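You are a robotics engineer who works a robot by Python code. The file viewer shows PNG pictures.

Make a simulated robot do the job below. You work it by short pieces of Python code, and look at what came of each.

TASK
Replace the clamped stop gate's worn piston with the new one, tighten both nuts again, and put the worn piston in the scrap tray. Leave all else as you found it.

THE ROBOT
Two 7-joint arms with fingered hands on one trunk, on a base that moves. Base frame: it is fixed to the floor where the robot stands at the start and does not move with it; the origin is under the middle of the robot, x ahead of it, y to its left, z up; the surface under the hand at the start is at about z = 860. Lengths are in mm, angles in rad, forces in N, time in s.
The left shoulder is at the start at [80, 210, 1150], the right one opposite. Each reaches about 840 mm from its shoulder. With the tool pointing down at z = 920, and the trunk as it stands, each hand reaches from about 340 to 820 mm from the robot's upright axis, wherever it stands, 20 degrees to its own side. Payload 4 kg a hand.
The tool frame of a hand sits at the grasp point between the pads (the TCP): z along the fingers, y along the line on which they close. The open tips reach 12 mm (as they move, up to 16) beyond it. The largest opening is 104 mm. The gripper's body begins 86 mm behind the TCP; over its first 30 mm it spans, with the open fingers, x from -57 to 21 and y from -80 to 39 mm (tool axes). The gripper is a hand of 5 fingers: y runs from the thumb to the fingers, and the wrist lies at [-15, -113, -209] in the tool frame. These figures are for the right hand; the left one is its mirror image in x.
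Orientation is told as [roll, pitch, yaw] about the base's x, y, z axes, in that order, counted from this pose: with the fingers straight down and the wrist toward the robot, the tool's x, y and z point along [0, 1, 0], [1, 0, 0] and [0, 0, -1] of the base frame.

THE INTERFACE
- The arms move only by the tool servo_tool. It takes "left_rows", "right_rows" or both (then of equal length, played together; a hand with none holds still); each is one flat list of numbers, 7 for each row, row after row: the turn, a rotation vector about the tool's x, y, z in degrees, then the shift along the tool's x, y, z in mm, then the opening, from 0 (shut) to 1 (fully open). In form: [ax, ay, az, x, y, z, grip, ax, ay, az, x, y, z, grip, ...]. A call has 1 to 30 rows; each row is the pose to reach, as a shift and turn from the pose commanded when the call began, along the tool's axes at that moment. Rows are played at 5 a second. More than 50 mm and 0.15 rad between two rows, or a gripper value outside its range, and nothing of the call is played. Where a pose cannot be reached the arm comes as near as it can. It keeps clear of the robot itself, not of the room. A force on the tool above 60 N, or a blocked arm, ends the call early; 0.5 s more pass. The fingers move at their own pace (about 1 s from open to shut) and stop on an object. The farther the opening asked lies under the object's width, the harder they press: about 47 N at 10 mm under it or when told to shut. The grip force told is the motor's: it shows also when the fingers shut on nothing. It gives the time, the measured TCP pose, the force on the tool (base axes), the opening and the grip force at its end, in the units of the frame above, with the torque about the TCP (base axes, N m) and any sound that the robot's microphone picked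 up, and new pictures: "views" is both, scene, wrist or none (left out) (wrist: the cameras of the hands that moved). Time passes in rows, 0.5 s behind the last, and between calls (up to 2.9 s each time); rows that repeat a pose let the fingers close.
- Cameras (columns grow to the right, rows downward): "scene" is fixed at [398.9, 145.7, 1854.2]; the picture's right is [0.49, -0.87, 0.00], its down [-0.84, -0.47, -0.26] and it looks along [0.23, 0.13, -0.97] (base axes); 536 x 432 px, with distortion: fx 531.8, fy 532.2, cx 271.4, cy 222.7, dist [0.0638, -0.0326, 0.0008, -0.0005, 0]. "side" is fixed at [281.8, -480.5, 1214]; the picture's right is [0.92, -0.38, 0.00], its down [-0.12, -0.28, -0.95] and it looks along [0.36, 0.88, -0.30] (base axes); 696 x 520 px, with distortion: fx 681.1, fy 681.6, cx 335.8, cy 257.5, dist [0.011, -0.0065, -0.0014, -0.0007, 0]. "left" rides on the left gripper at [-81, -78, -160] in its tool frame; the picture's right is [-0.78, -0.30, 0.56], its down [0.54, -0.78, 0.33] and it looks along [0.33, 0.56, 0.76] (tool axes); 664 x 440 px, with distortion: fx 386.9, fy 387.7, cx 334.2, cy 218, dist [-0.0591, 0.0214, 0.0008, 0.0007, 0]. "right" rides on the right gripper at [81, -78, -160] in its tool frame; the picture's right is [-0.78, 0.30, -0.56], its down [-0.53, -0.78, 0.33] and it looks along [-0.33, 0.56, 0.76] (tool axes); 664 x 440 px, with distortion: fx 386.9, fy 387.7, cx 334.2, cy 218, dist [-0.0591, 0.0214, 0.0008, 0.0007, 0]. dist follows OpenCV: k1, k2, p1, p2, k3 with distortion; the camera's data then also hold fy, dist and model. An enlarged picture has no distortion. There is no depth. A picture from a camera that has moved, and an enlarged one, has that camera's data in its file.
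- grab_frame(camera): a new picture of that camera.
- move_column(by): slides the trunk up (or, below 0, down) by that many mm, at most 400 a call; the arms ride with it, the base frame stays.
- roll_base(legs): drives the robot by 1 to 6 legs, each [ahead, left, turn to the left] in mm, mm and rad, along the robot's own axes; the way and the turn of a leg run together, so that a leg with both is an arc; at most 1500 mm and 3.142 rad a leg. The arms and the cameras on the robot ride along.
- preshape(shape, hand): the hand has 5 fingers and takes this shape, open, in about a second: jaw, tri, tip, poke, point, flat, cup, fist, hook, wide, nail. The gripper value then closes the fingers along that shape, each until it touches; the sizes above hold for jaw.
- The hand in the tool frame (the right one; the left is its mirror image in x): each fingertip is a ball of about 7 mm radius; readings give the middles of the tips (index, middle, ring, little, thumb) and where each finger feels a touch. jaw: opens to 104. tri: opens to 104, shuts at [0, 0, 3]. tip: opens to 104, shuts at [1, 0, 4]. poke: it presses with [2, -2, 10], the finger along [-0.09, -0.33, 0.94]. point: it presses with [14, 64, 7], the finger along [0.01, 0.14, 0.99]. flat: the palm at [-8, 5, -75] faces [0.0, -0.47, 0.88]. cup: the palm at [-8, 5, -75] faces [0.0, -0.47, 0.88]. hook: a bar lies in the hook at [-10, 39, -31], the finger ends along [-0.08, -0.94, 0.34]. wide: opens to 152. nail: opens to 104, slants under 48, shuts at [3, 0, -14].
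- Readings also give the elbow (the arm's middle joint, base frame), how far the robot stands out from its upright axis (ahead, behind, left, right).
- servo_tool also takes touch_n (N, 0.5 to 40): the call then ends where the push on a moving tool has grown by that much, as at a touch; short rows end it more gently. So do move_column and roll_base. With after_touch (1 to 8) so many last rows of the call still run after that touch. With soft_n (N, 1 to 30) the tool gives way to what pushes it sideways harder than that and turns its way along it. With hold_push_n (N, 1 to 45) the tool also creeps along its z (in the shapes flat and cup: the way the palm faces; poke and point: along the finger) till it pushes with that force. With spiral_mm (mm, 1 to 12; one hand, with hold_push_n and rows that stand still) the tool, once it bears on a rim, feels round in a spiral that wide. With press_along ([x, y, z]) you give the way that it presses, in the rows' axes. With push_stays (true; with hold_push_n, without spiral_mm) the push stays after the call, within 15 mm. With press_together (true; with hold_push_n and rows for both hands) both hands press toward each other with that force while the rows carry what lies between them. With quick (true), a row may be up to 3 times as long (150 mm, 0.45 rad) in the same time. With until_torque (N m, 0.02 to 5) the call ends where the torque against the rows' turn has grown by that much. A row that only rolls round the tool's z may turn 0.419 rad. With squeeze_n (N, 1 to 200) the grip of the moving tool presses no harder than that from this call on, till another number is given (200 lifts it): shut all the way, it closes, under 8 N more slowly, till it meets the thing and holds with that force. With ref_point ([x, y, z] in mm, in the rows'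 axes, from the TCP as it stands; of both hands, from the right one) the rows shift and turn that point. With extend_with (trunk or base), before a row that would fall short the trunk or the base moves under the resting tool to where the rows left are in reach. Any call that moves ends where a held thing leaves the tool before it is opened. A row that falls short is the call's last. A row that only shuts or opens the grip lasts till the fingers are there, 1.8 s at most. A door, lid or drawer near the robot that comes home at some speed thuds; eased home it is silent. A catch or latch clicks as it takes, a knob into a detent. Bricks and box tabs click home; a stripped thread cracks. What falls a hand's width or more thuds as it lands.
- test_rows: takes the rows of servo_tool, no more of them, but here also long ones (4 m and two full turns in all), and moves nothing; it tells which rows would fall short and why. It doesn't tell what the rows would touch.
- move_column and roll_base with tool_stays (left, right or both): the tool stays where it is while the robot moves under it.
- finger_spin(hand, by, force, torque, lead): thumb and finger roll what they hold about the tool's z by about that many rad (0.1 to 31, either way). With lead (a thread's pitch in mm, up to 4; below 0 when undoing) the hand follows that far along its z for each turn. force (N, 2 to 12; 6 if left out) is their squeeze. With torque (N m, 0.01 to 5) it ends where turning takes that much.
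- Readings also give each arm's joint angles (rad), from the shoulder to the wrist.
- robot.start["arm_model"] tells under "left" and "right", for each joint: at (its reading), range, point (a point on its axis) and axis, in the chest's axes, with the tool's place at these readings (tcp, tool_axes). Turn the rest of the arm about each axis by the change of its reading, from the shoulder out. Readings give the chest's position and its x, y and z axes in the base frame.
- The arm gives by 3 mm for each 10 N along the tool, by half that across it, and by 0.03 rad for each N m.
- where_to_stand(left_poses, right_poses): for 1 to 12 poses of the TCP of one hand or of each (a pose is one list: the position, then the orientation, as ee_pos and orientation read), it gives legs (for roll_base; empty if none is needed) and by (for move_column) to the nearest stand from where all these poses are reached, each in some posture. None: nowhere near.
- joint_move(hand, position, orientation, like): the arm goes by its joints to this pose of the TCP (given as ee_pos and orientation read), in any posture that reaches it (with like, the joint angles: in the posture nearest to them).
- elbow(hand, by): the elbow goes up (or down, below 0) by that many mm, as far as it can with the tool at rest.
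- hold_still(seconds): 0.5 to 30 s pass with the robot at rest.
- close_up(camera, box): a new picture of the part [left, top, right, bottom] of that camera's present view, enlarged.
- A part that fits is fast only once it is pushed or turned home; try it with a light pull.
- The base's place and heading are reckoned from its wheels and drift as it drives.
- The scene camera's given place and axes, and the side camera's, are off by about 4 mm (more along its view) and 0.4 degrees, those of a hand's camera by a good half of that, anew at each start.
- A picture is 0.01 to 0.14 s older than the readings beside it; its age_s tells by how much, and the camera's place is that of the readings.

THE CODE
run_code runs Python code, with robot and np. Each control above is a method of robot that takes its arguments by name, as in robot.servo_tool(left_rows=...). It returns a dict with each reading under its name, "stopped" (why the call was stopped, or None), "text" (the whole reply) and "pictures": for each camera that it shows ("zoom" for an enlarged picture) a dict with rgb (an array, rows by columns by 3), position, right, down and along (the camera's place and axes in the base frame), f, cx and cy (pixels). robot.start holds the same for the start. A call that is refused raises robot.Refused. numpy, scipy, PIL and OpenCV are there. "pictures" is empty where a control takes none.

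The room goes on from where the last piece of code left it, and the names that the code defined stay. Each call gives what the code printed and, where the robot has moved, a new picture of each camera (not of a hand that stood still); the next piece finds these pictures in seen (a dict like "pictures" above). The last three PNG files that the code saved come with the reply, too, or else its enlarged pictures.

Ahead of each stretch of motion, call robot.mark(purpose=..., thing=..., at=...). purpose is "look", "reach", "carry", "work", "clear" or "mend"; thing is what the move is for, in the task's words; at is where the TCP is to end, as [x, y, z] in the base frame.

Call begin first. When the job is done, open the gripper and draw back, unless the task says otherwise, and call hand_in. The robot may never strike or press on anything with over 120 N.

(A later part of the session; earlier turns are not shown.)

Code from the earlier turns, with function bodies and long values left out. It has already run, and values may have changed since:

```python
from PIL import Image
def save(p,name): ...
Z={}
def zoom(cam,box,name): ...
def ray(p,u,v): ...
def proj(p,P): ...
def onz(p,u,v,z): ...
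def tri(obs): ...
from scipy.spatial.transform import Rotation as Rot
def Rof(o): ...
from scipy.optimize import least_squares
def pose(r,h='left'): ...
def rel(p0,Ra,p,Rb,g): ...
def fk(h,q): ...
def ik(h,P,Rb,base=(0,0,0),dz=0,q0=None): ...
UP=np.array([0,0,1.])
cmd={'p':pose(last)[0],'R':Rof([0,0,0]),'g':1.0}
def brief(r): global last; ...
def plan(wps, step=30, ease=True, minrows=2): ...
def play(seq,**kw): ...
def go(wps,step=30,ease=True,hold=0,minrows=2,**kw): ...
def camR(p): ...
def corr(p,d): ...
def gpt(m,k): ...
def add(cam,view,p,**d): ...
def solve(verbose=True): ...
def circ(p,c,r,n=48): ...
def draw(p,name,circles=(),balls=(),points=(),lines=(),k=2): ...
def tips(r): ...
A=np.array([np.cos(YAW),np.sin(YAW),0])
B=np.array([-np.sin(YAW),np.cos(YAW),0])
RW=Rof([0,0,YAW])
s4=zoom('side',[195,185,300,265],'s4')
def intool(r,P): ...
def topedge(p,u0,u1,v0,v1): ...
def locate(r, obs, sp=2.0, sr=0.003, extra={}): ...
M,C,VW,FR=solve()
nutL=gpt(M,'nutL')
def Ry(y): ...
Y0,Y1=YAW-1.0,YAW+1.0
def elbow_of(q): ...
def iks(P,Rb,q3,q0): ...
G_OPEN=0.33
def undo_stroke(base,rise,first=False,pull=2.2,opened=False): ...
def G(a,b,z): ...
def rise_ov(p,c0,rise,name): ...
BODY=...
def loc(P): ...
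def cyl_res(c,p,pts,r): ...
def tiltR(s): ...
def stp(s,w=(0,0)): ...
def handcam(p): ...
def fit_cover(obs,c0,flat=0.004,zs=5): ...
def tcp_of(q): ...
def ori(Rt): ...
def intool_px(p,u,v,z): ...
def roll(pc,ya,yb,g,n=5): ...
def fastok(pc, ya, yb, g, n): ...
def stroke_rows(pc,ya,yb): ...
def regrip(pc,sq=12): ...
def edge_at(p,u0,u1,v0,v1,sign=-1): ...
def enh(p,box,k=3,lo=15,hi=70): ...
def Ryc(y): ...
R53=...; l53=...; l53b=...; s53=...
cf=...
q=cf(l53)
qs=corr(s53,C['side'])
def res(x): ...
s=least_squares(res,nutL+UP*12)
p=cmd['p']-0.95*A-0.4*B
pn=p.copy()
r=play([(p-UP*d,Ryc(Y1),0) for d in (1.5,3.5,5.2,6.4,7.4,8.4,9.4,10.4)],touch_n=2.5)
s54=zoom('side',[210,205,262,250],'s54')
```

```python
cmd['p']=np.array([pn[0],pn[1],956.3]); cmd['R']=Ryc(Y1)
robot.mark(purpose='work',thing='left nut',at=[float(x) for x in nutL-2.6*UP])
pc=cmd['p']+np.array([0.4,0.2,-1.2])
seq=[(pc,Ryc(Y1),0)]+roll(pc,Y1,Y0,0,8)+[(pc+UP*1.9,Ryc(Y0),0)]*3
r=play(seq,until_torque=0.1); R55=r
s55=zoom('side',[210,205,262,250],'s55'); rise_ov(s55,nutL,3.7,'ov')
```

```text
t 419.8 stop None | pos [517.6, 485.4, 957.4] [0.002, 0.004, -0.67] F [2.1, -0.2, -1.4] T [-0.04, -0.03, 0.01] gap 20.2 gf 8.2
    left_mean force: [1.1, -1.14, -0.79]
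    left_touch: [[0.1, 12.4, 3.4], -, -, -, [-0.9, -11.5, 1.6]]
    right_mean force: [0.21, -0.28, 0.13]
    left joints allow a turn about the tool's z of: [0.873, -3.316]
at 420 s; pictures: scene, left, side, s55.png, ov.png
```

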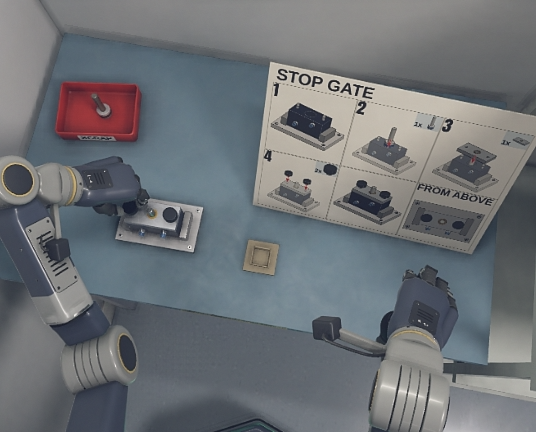

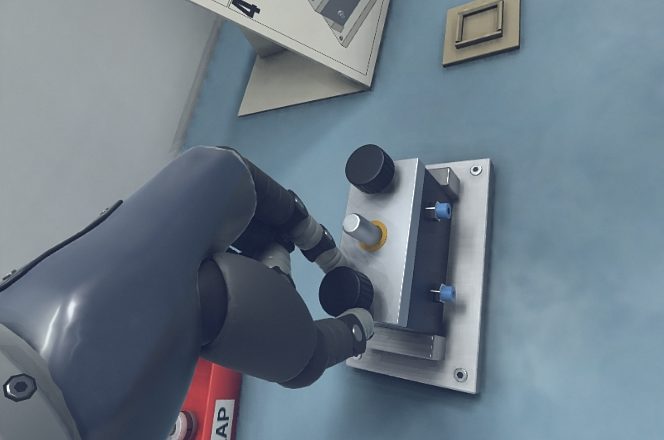

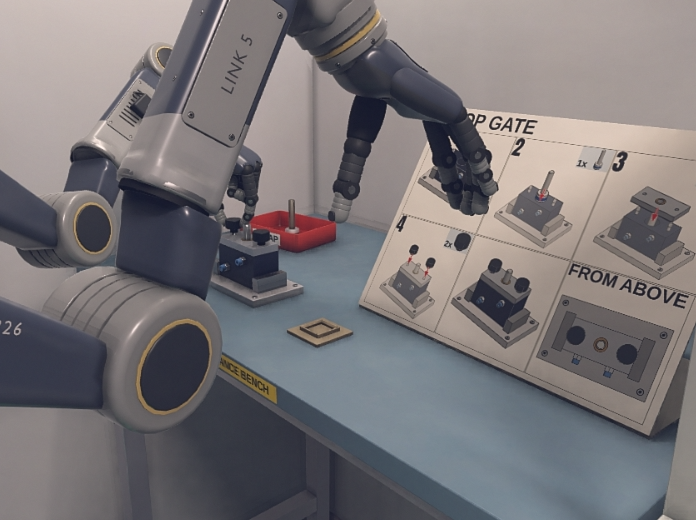

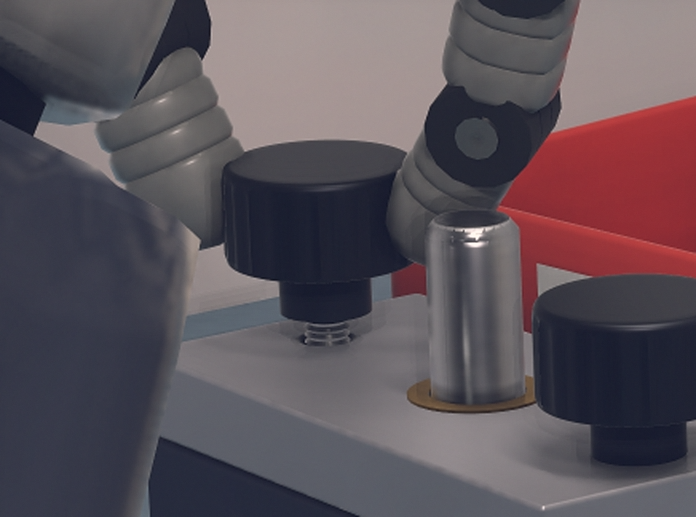

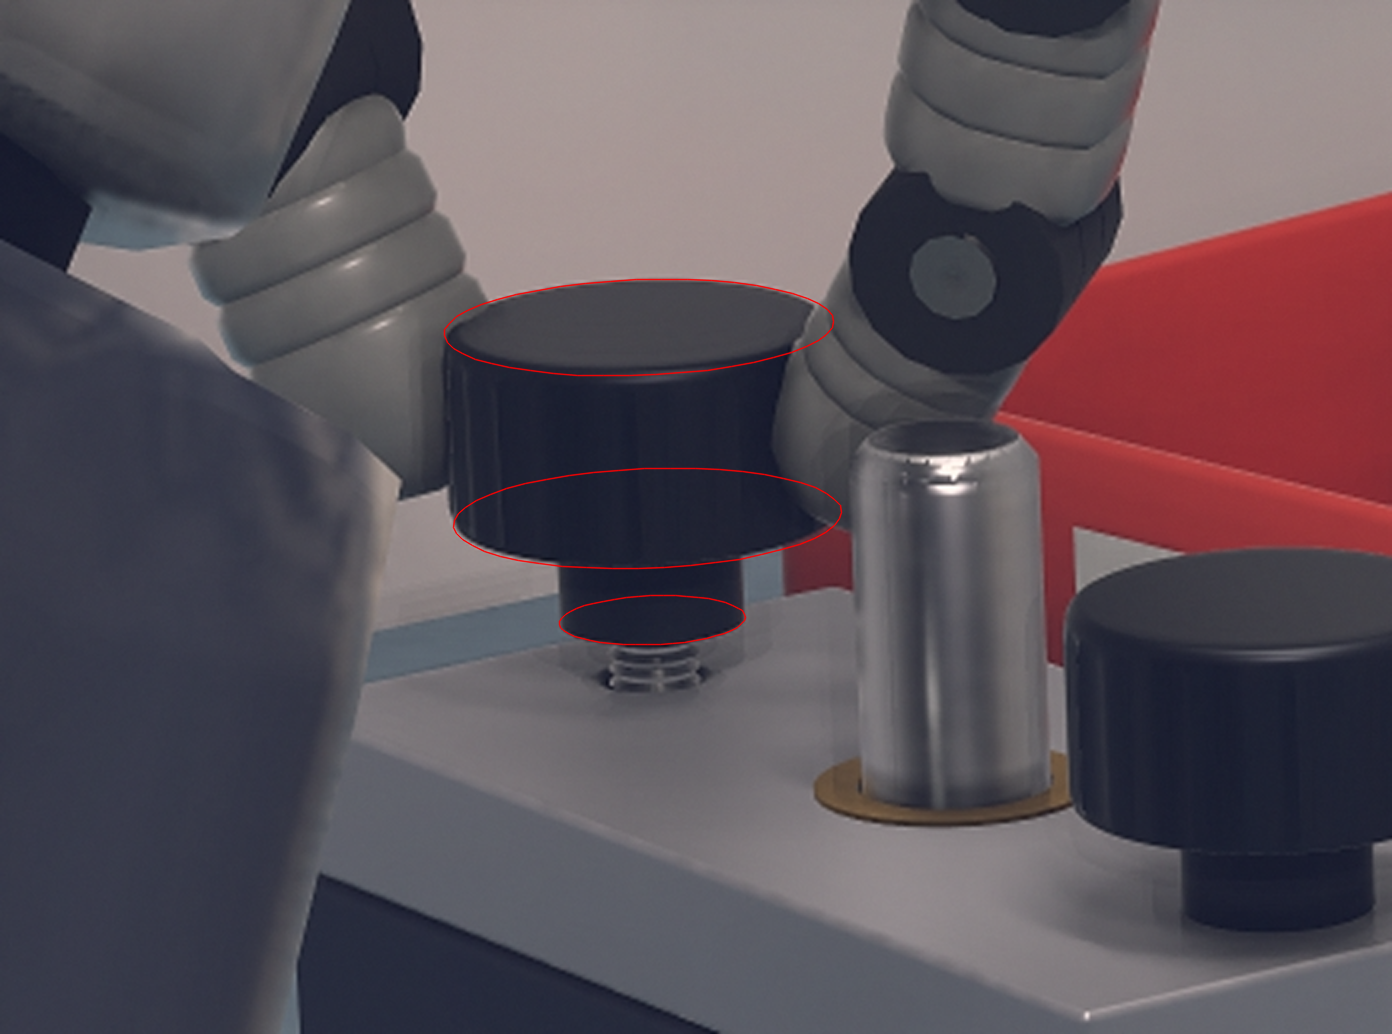

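```python
baseL=np.array([pc[0]+0.4,pc[1]-0.1,951.7]); rise=3.7; e1=topedge(s55,315,335,120,200)
kL=(proj(corr(s55,C['side']),nutL)-proj(corr(s55,C['side']),nutL+UP))[1]
for k,m in enumerate((2,2,2,2,2,1)):
    seq=[]
    for j in range(m): seq+=stroke_rows(baseL+UP*(rise-.16-.32*j),Y1,Y0)
    r=play(seq,squeeze_n=8)
    s56=zoom('side',[210,205,262,250],'s56'); rise=3.7-(topedge(s56,315,335,120,200)-e1)/kL; print('rise',round(rise,2))
    if r['stopped'] or rise<0.35: break
s57=zoom('side',[195,185,300,265],'s57'); print('above original',(topedge(s4,250,270,200,235)-topedge(s57,250,270,200,235))/4.2)
```

```text
t 428.4 stop None | pos [517.7, 484.7, 955.5] [0.001, 0.004, -0.673] F [1.6, -1.0, 0.3] T [-0.03, -0.01, 0.02] gap 17.8 gf 8.3
    left_touch: [[-0.1, 11.4, 4.0], -, -, -, [-1.1, -12.1, 2.5]]
    left joints allow a turn about the tool's z of: [0.873, -3.316]
rise 3.22
t 438.0 stop None | pos [516.5, 485.6, 955.9] [0.001, 0.004, -0.669] F [-1.0, -1.0, 0.6] T [-0.03, -0.03, 0.03] gap 17.0 gf 7.9
    left_touch: [[-0.4, 11.9, 3.8], -, -, -, [-1.6, -12.9, 1.2]]
    left joints allow a turn about the tool's z of: [0.873, -3.316]
rise 2.58
t 447.3 stop None | pos [517.3, 484.0, 954.6] [0.003, -0.006, -0.67] F [0.2, -1.7, -0.3] T [-0.04, -0.02, 0.0] gap 19.6 gf 8.5
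    left_touch: [[-0.4, 10.7, 4.4], -, -, -, [-0.5, -12.9, 0.5]]
    left joints allow a turn about the tool's z of: [0.873, -3.316]
rise 1.97
t 456.2 stop None | pos [518.0, 485.8, 953.0] [-0.003, 0.004, -0.672] F [-0.8, -1.5, -0.5] T [-0.01, -0.02, 0.04] gap 16.1 gf 7.6
    left_touch: [[0.1, 10.9, 3.3], -, -, -, [-1.7, -11.9, 2.1]]
    left joints allow a turn about the tool's z of: [0.873, -3.316]
rise 1.5
t 465.5 stop None | pos [518.3, 485.3, 952.6] [0.001, 0.001, -0.676] F [-1.3, -2.0, 1.4] T [-0.06, -0.02, 0.03] gap 15.8 gf 7.9
    left_touch: [[-0.2, 10.3, 4.2], -, -, -, [-0.1, -13.1, 1.9]]
    left joints allow a turn about the tool's z of: [0.873, -3.316]
rise 0.87
t 470.4 stop None | pos [517.5, 484.1, 952.4] [0.002, 0.001, -0.676] F [0.1, -2.2, -1.2] T [0.0, -0.03, 0.05] gap 16.6 gf 7.8
    left_touch: [[0.1, 11.2, 3.8], -, -, -, [-2.5, -13.0, 1.9]]
    left joints allow a turn about the tool's z of: [0.873, -3.316]
rise 0.64
above original 0.49326563586218763
at 470 s; pictures: scene, left, side, s56.png, s57.png
```

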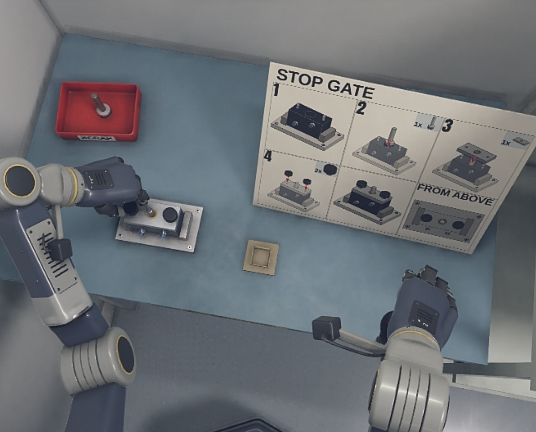

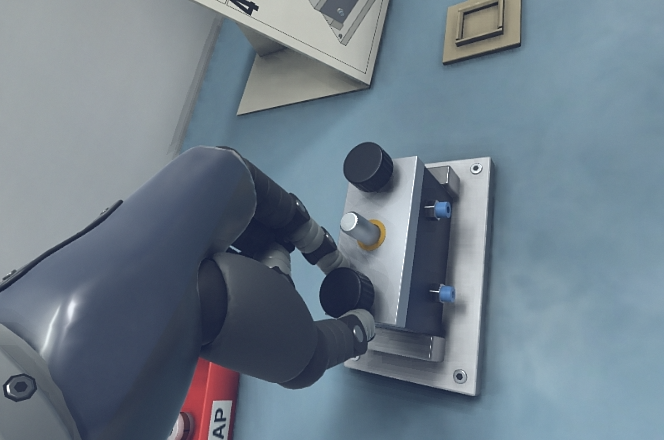

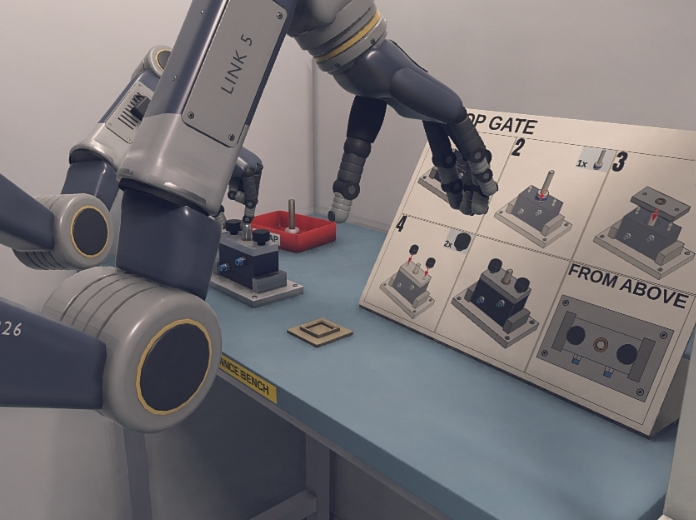

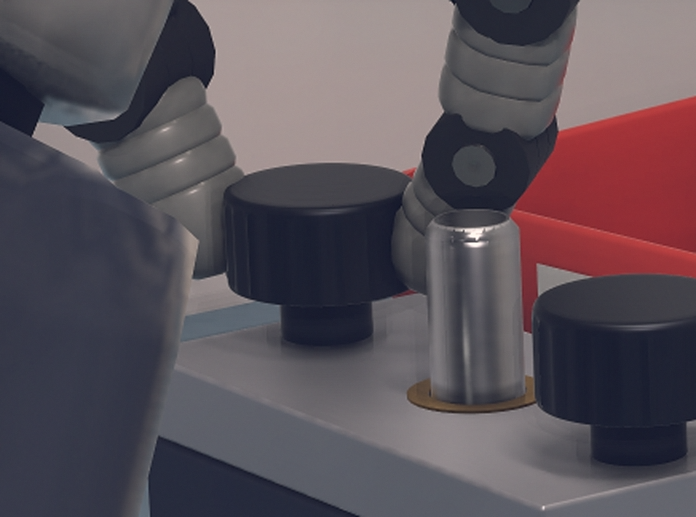

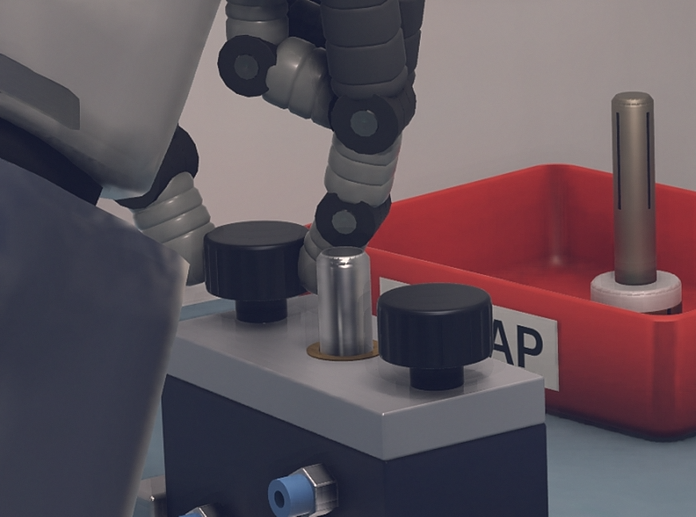

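```python
baseL=baseL+np.array([-0.1,-0.6,0])
for k in range(3):
    pc=baseL+UP*max(rise-.3,0)
    r=regrip(pc,13)
    r=play(roll(pc,Y1,Y0,0.0,9),until_torque=0.12)
    s58=zoom('side',[210,205,262,250],'s58'); rise=3.7-(topedge(s58,315,335,120,200)-e1)/kL; print('rise',round(rise,2),r['left_fingertips'][0],r['left_fingertips'][4])
    if r['stopped']: break
R58=r; l58=zoom('left',[305,250,395,325],'l58'); s59=zoom('side',[195,185,300,265],'s59'); print('above original',(topedge(s4,250,270,200,235)-topedge(s59,250,270,200,235))/4.2)
```

```text
t 474.7 stop None | pos [516.7, 484.3, 954.0] [0.005, -0.002, 1.334] F [0.3, 1.5, 0.0] T [0.06, -0.02, 0.01] gap 18.8 gf 13.2
    left_mean force: [0.19, 2.24, -0.08]
    left_touch: [[-1.0, 11.5, 4.2], -, -, -, [1.3, -12.9, 1.1]]
    right_mean force: [0.11, 0.06, 0.12]
    left joints allow a turn about the tool's z of: [2.793, -1.396]
t 477.0 stop None | pos [516.8, 483.8, 953.5] [-0.003, 0.001, -0.674] F [1.6, 0.9, -0.1] T [0.0, 0.0, 0.01] gap 19.2 gf 13.3
    left_touch: [[-1.7, 11.1, 4.3], -, -, -, [0.2, -12.9, 1.5]]
    left joints allow a turn about the tool's z of: [0.873, -3.316]
rise 0.25 [-0.5, 16.5, 4.7] [-1.9, -18.2, 3.3]
t 480.9 stop None | pos [516.6, 486.0, 952.5] [0.0, -0.006, 1.33] F [0.2, 2.2, -0.6] T [0.04, -0.01, 0.0] gap 19.2 gf 13.2
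    left_mean force: [0.52, 1.35, 0.32]
    left_touch: [[0.3, 11.3, 3.7], -, -, -, [-0.2, -12.9, 1.2]]
    right_mean force: [-0.24, -0.03, -0.01]
    left joints allow a turn about the tool's z of: [2.793, -1.396]
t 483.2 stop None | pos [516.7, 484.0, 952.0] [0.0, -0.001, -0.67] F [1.9, 2.0, 0.1] T [-0.04, -0.07, 0.05] gap 19.1 gf 12.7
    left_touch: [[0.1, 10.5, 3.8], -, -, -, [-1.5, -11.4, 1.8]]
    left joints allow a turn about the tool's z of: [0.873, -3.316]
rise 0.01 [-0.2, 14.5, 4.0] [-1.3, -18.1, 1.9]
t 487.5 stop None | pos [515.8, 485.6, 951.5] [0.001, -0.006, 1.329] F [0.4, 1.4, 0.8] T [0.05, -0.01, 0.05] gap 17.4 gf 12.6
    left_mean force: [-0.06, 1.26, -0.04]
    left_touch: [[-1.5, 11.8, 3.8], -, -, -, [1.6, -11.5, 2.4]]
    right_mean force: [-0.09, 0.01, 0.11]
    left joints allow a turn about the tool's z of: [2.793, -1.396]
t 490.0 stop stopped in row 9 (left hand): the torque grew by the amount asked; the commanded pose is now the measured one | pos [517.1, 484.4, 951.5] [0.001, -0.006, -0.351] F [-0.4, -1.8, -0.7] T [0.0, -0.01, 0.18] gap 17.9 gf 13.0
    left_touch: [[-2.0, 11.2, 3.5], -, -, -, [-2.6, -12.2, 2.3]]
    left joints allow a turn about the tool's z of: [1.222, -3.142]
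    stopped in row 9 (left hand): the torque grew by the amount asked; the commanded pose is now the measured one
rise -0.05 [-0.4, 15.2, 3.1] [-4.0, -17.3, 3.3]
above original -0.1431680965054787
at 490 s; pictures: scene, left, side, s58.png, l58.png, s59.png
```

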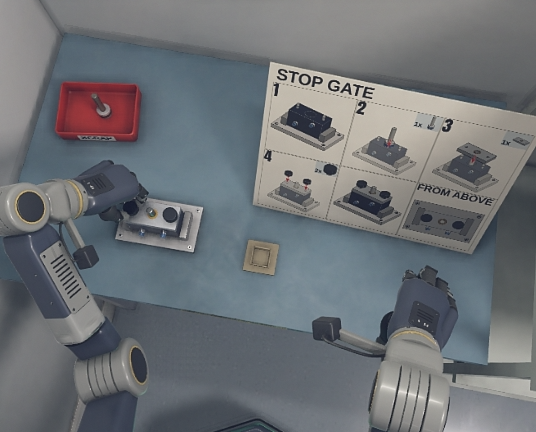

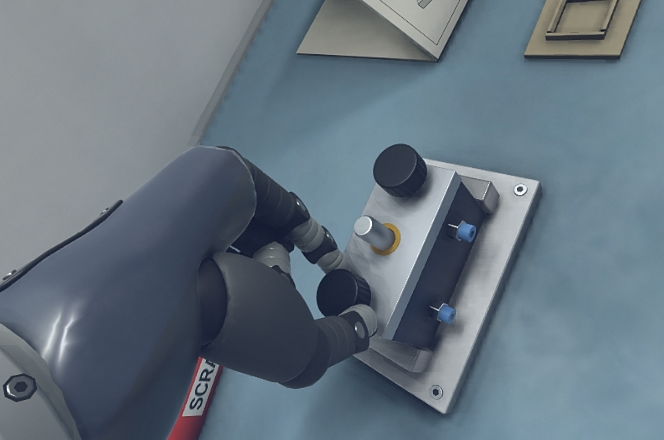

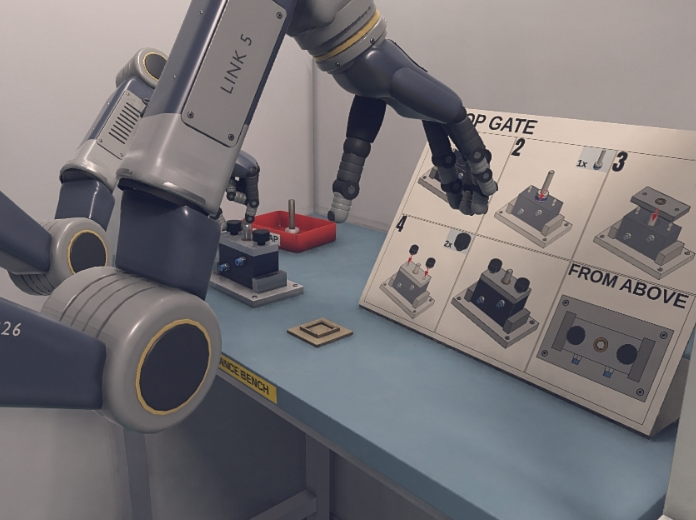

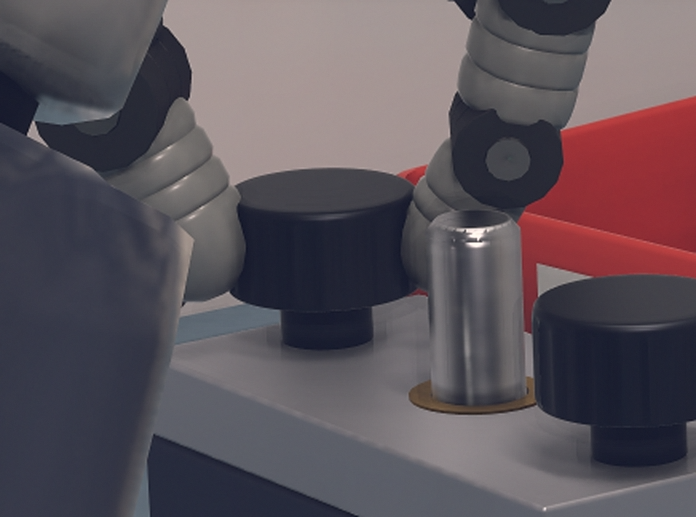

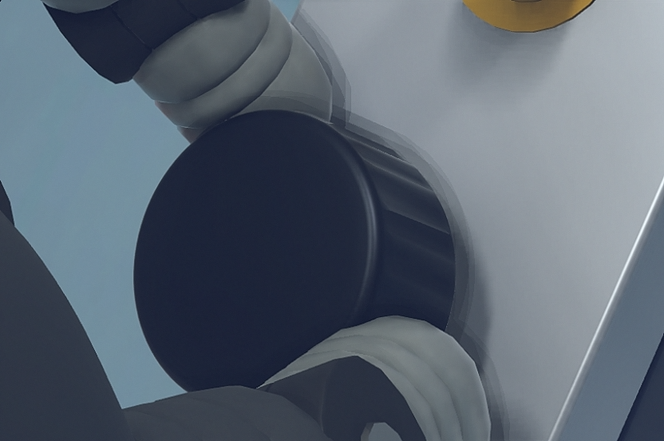

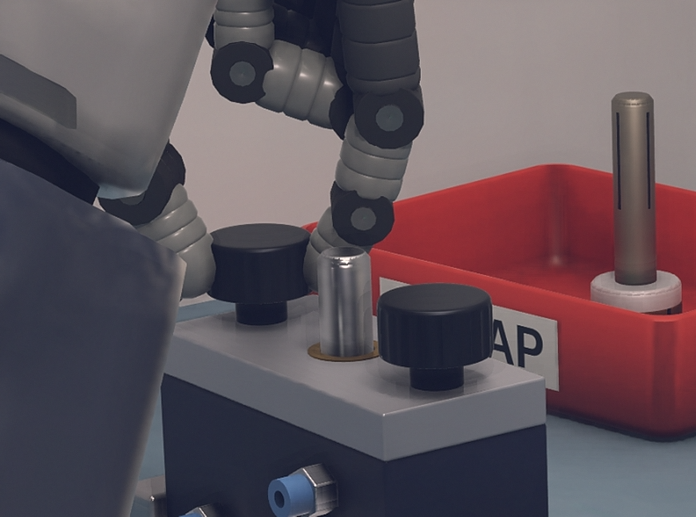

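```python
cmd['p']=pose(R58)[0]; cmd['R']=pose(R58)[1]; p=cmd['p'].copy(); Rc=cmd['R'].copy()
seq=[(p,Rc@Rot.from_rotvec([0,0,a]).as_matrix(),0) for a in (0.06,0.13,0.2,0.26,0.31)]
r=play(seq,until_torque=0.06); R60=r; print(r['left_fingertips'])
l60=zoom('left',[305,250,395,325],'l60'); s60=zoom('side',[210,205,262,250],'s60')
Image.fromarray(np.hstack([enh(Z[n],(300,70,480,380),3,25,80) for n in ('l58','l60')])).save('k2.png')
```

```text
t 491.3 stop None | pos [515.2, 481.0, 951.8] [-0.001, -0.007, -0.661] F [-6.0, -8.2, -0.3] T [-0.05, 0.0, 0.12] gap 18.0 gf 13.1
    left_touch: [[0.0, 8.4, 4.3], -, -, -, [-0.6, -12.2, 1.3]]
    left joints allow a turn about the tool's z of: [0.873, -3.316]
[[-1.5, 12.8, 4.7], [8.8, -2.3, -58.9], [25.4, -4.1, -65.0], [37.0, -4.9, -69.9], [-2.1, -17.0, 2.6]]
at 491 s; pictures: scene, left, side, l60.png, s60.png, k2.png
```

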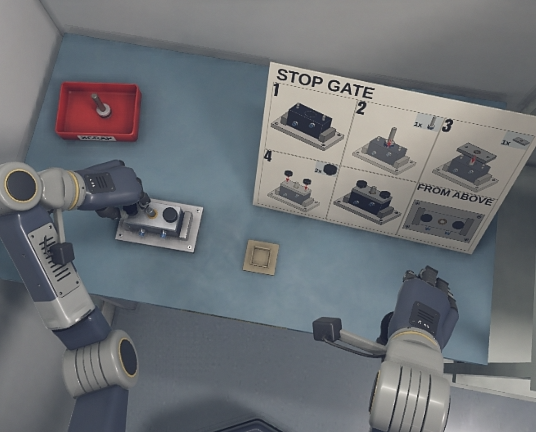

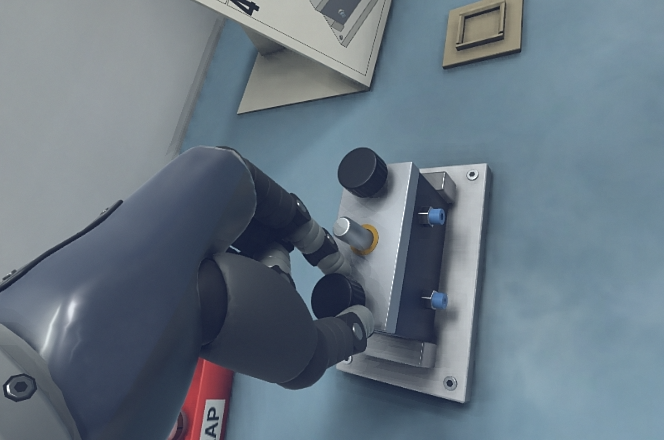

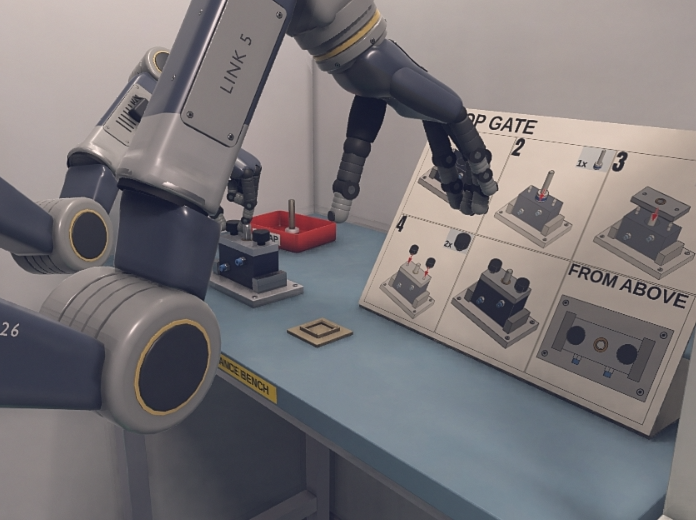

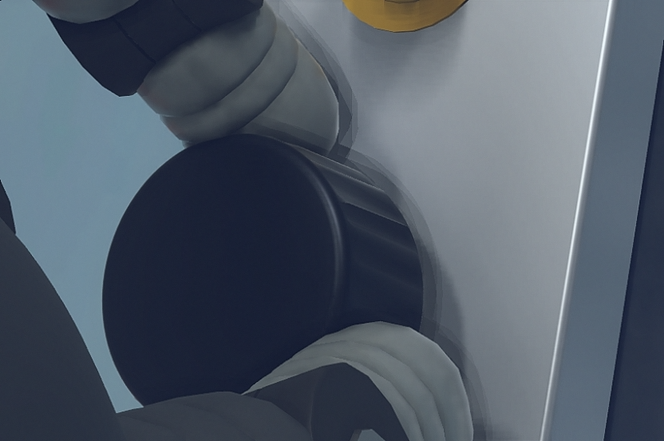

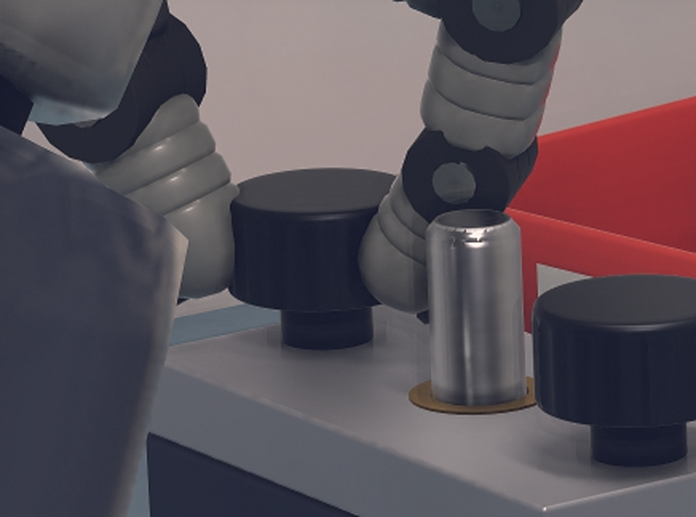

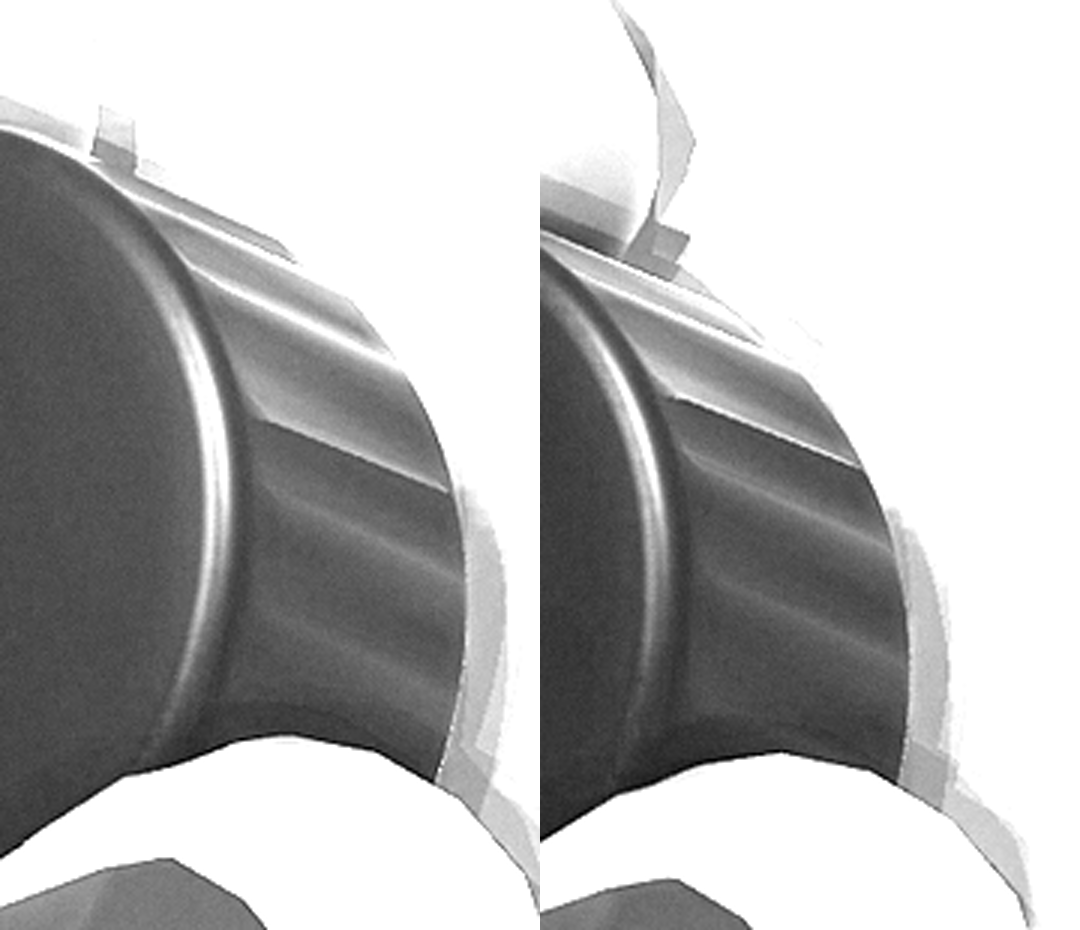

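```python
p=cmd['p'].copy(); Rc=cmd['R'].copy(); end=np.array([400.,505.,1015.])
robot.mark(purpose='clear',thing='stop gate',at=[float(x) for x in end])
seq=[(p,Rc,G_OPEN),(p+UP*4,Rc,0.35),(p+UP*13,Rc,0.36)]
sv=dict(cmd); cmd['p']=p+UP*13; cmd['g']=.36
seq+=plan([(p+UP*38-A*8,Ryc(-0.5),0.5),(end,Ryc(0.1),1.0)],step=20); cmd.update(sv)
r=play(seq)
f1=zoom('side',[195,185,320,280],'f1'); f2=zoom('scene',[45,70,295,290],'f2'); f3=zoom('left',[310,70,560,300],'f3')
```

```text
t 496.5 stop None | pos [400.0, 503.7, 1015.1] [0.006, 0.0, 0.096] F [-0.2, -0.1, -1.2] T [-0.03, 0.02, 0.0] gap 103.6 gf 0.1
    left joints allow a turn about the tool's z of: [1.745, -1.745]
at 496 s; pictures: scene, left, side, f1.png, f2.png, f3.png
```

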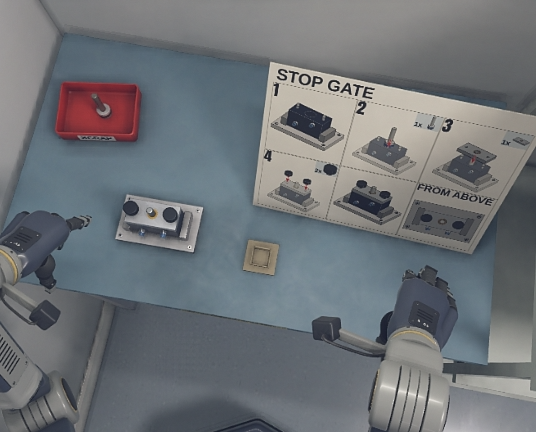

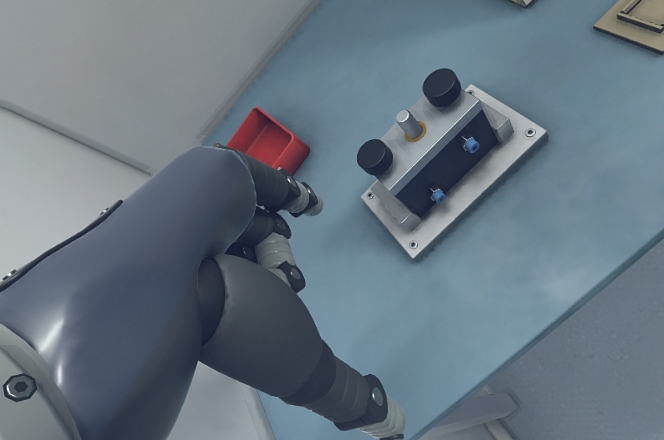

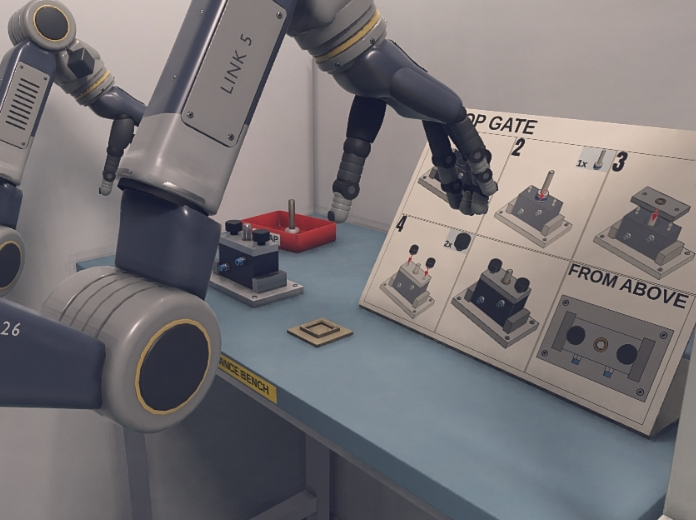

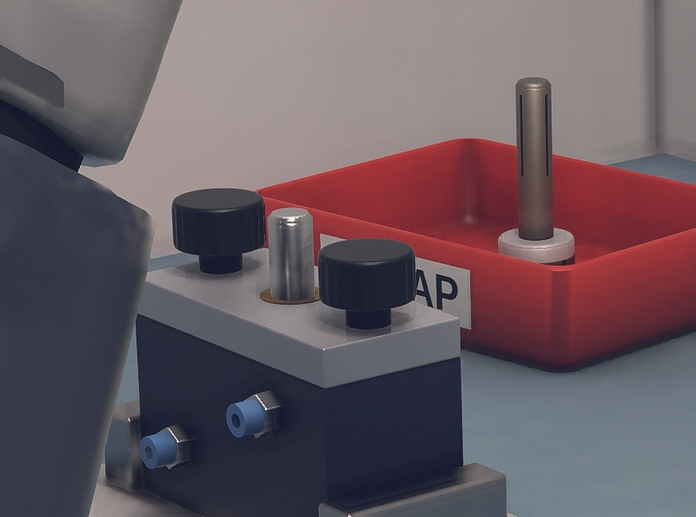

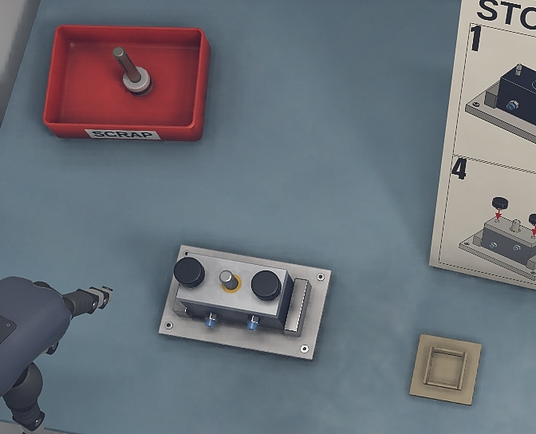

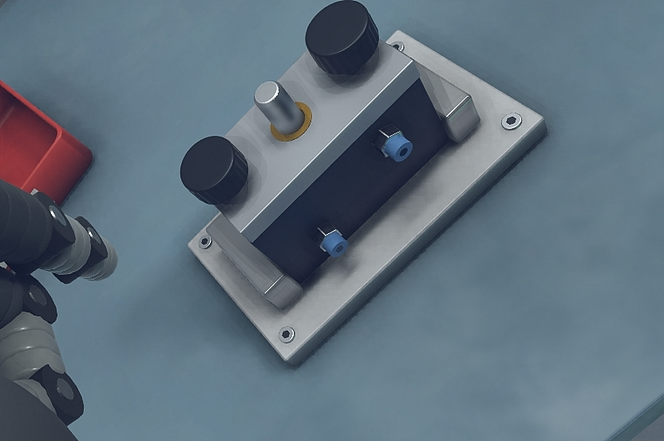

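```python
f4=zoom('side',[195,185,300,265],'f4'); f5=zoom('side',[235,210,290,255],'f5')
print('left nut top',topedge(s4,250,270,200,235),topedge(f4,250,270,200,235))
print('right nut top',topedge(s4,425,445,270,295),topedge(f4,425,445,270,295))
print('left collar',edge_at(s4,255,268,315,332,1),edge_at(f4,255,268,315,332,1),'right collar',edge_at(s4,428,446,378,398,1),edge_at(f4,428,446,378,398,1))
Image.fromarray(np.vstack([enh(Z[n],(220,260,445,375),4,20,55) for n in ('s50','f5')])).save('k1.png')
```

```text
left nut top 222.39720093302233 222.84978070175438
right nut top 282.2615189873418 283.2390180878553
left collar 324.6 324.75 right collar 390.32 390.37
at 496 s; pictures: f4.png, f5.png, k1.png
```

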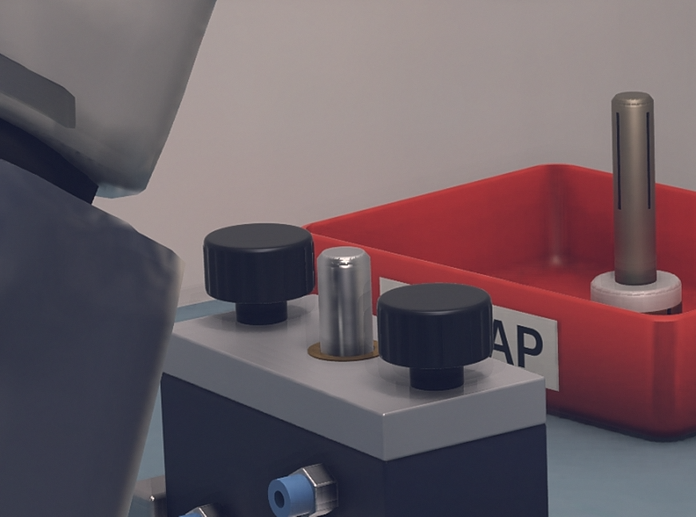

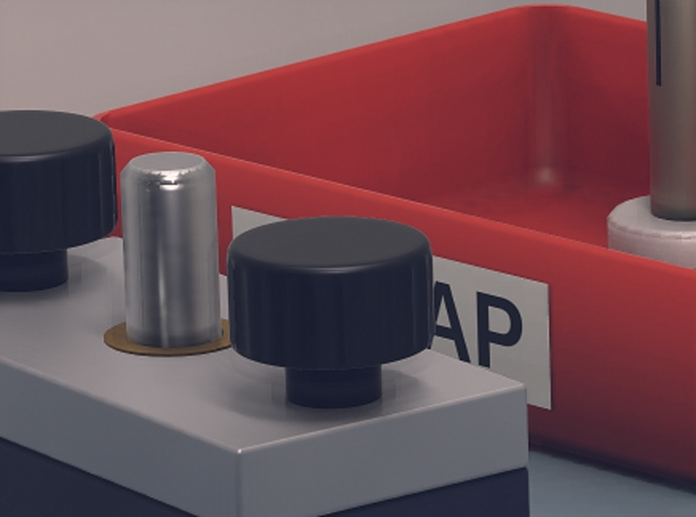

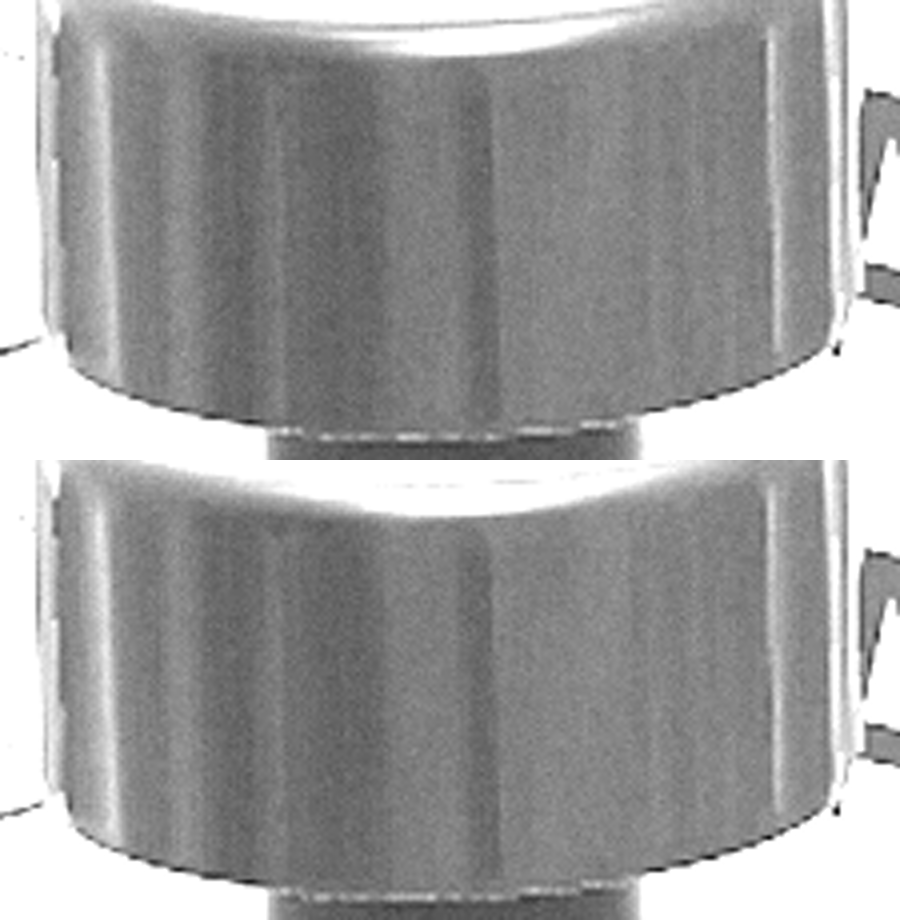

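Request:
hand_in()

```text
Handed in.
```

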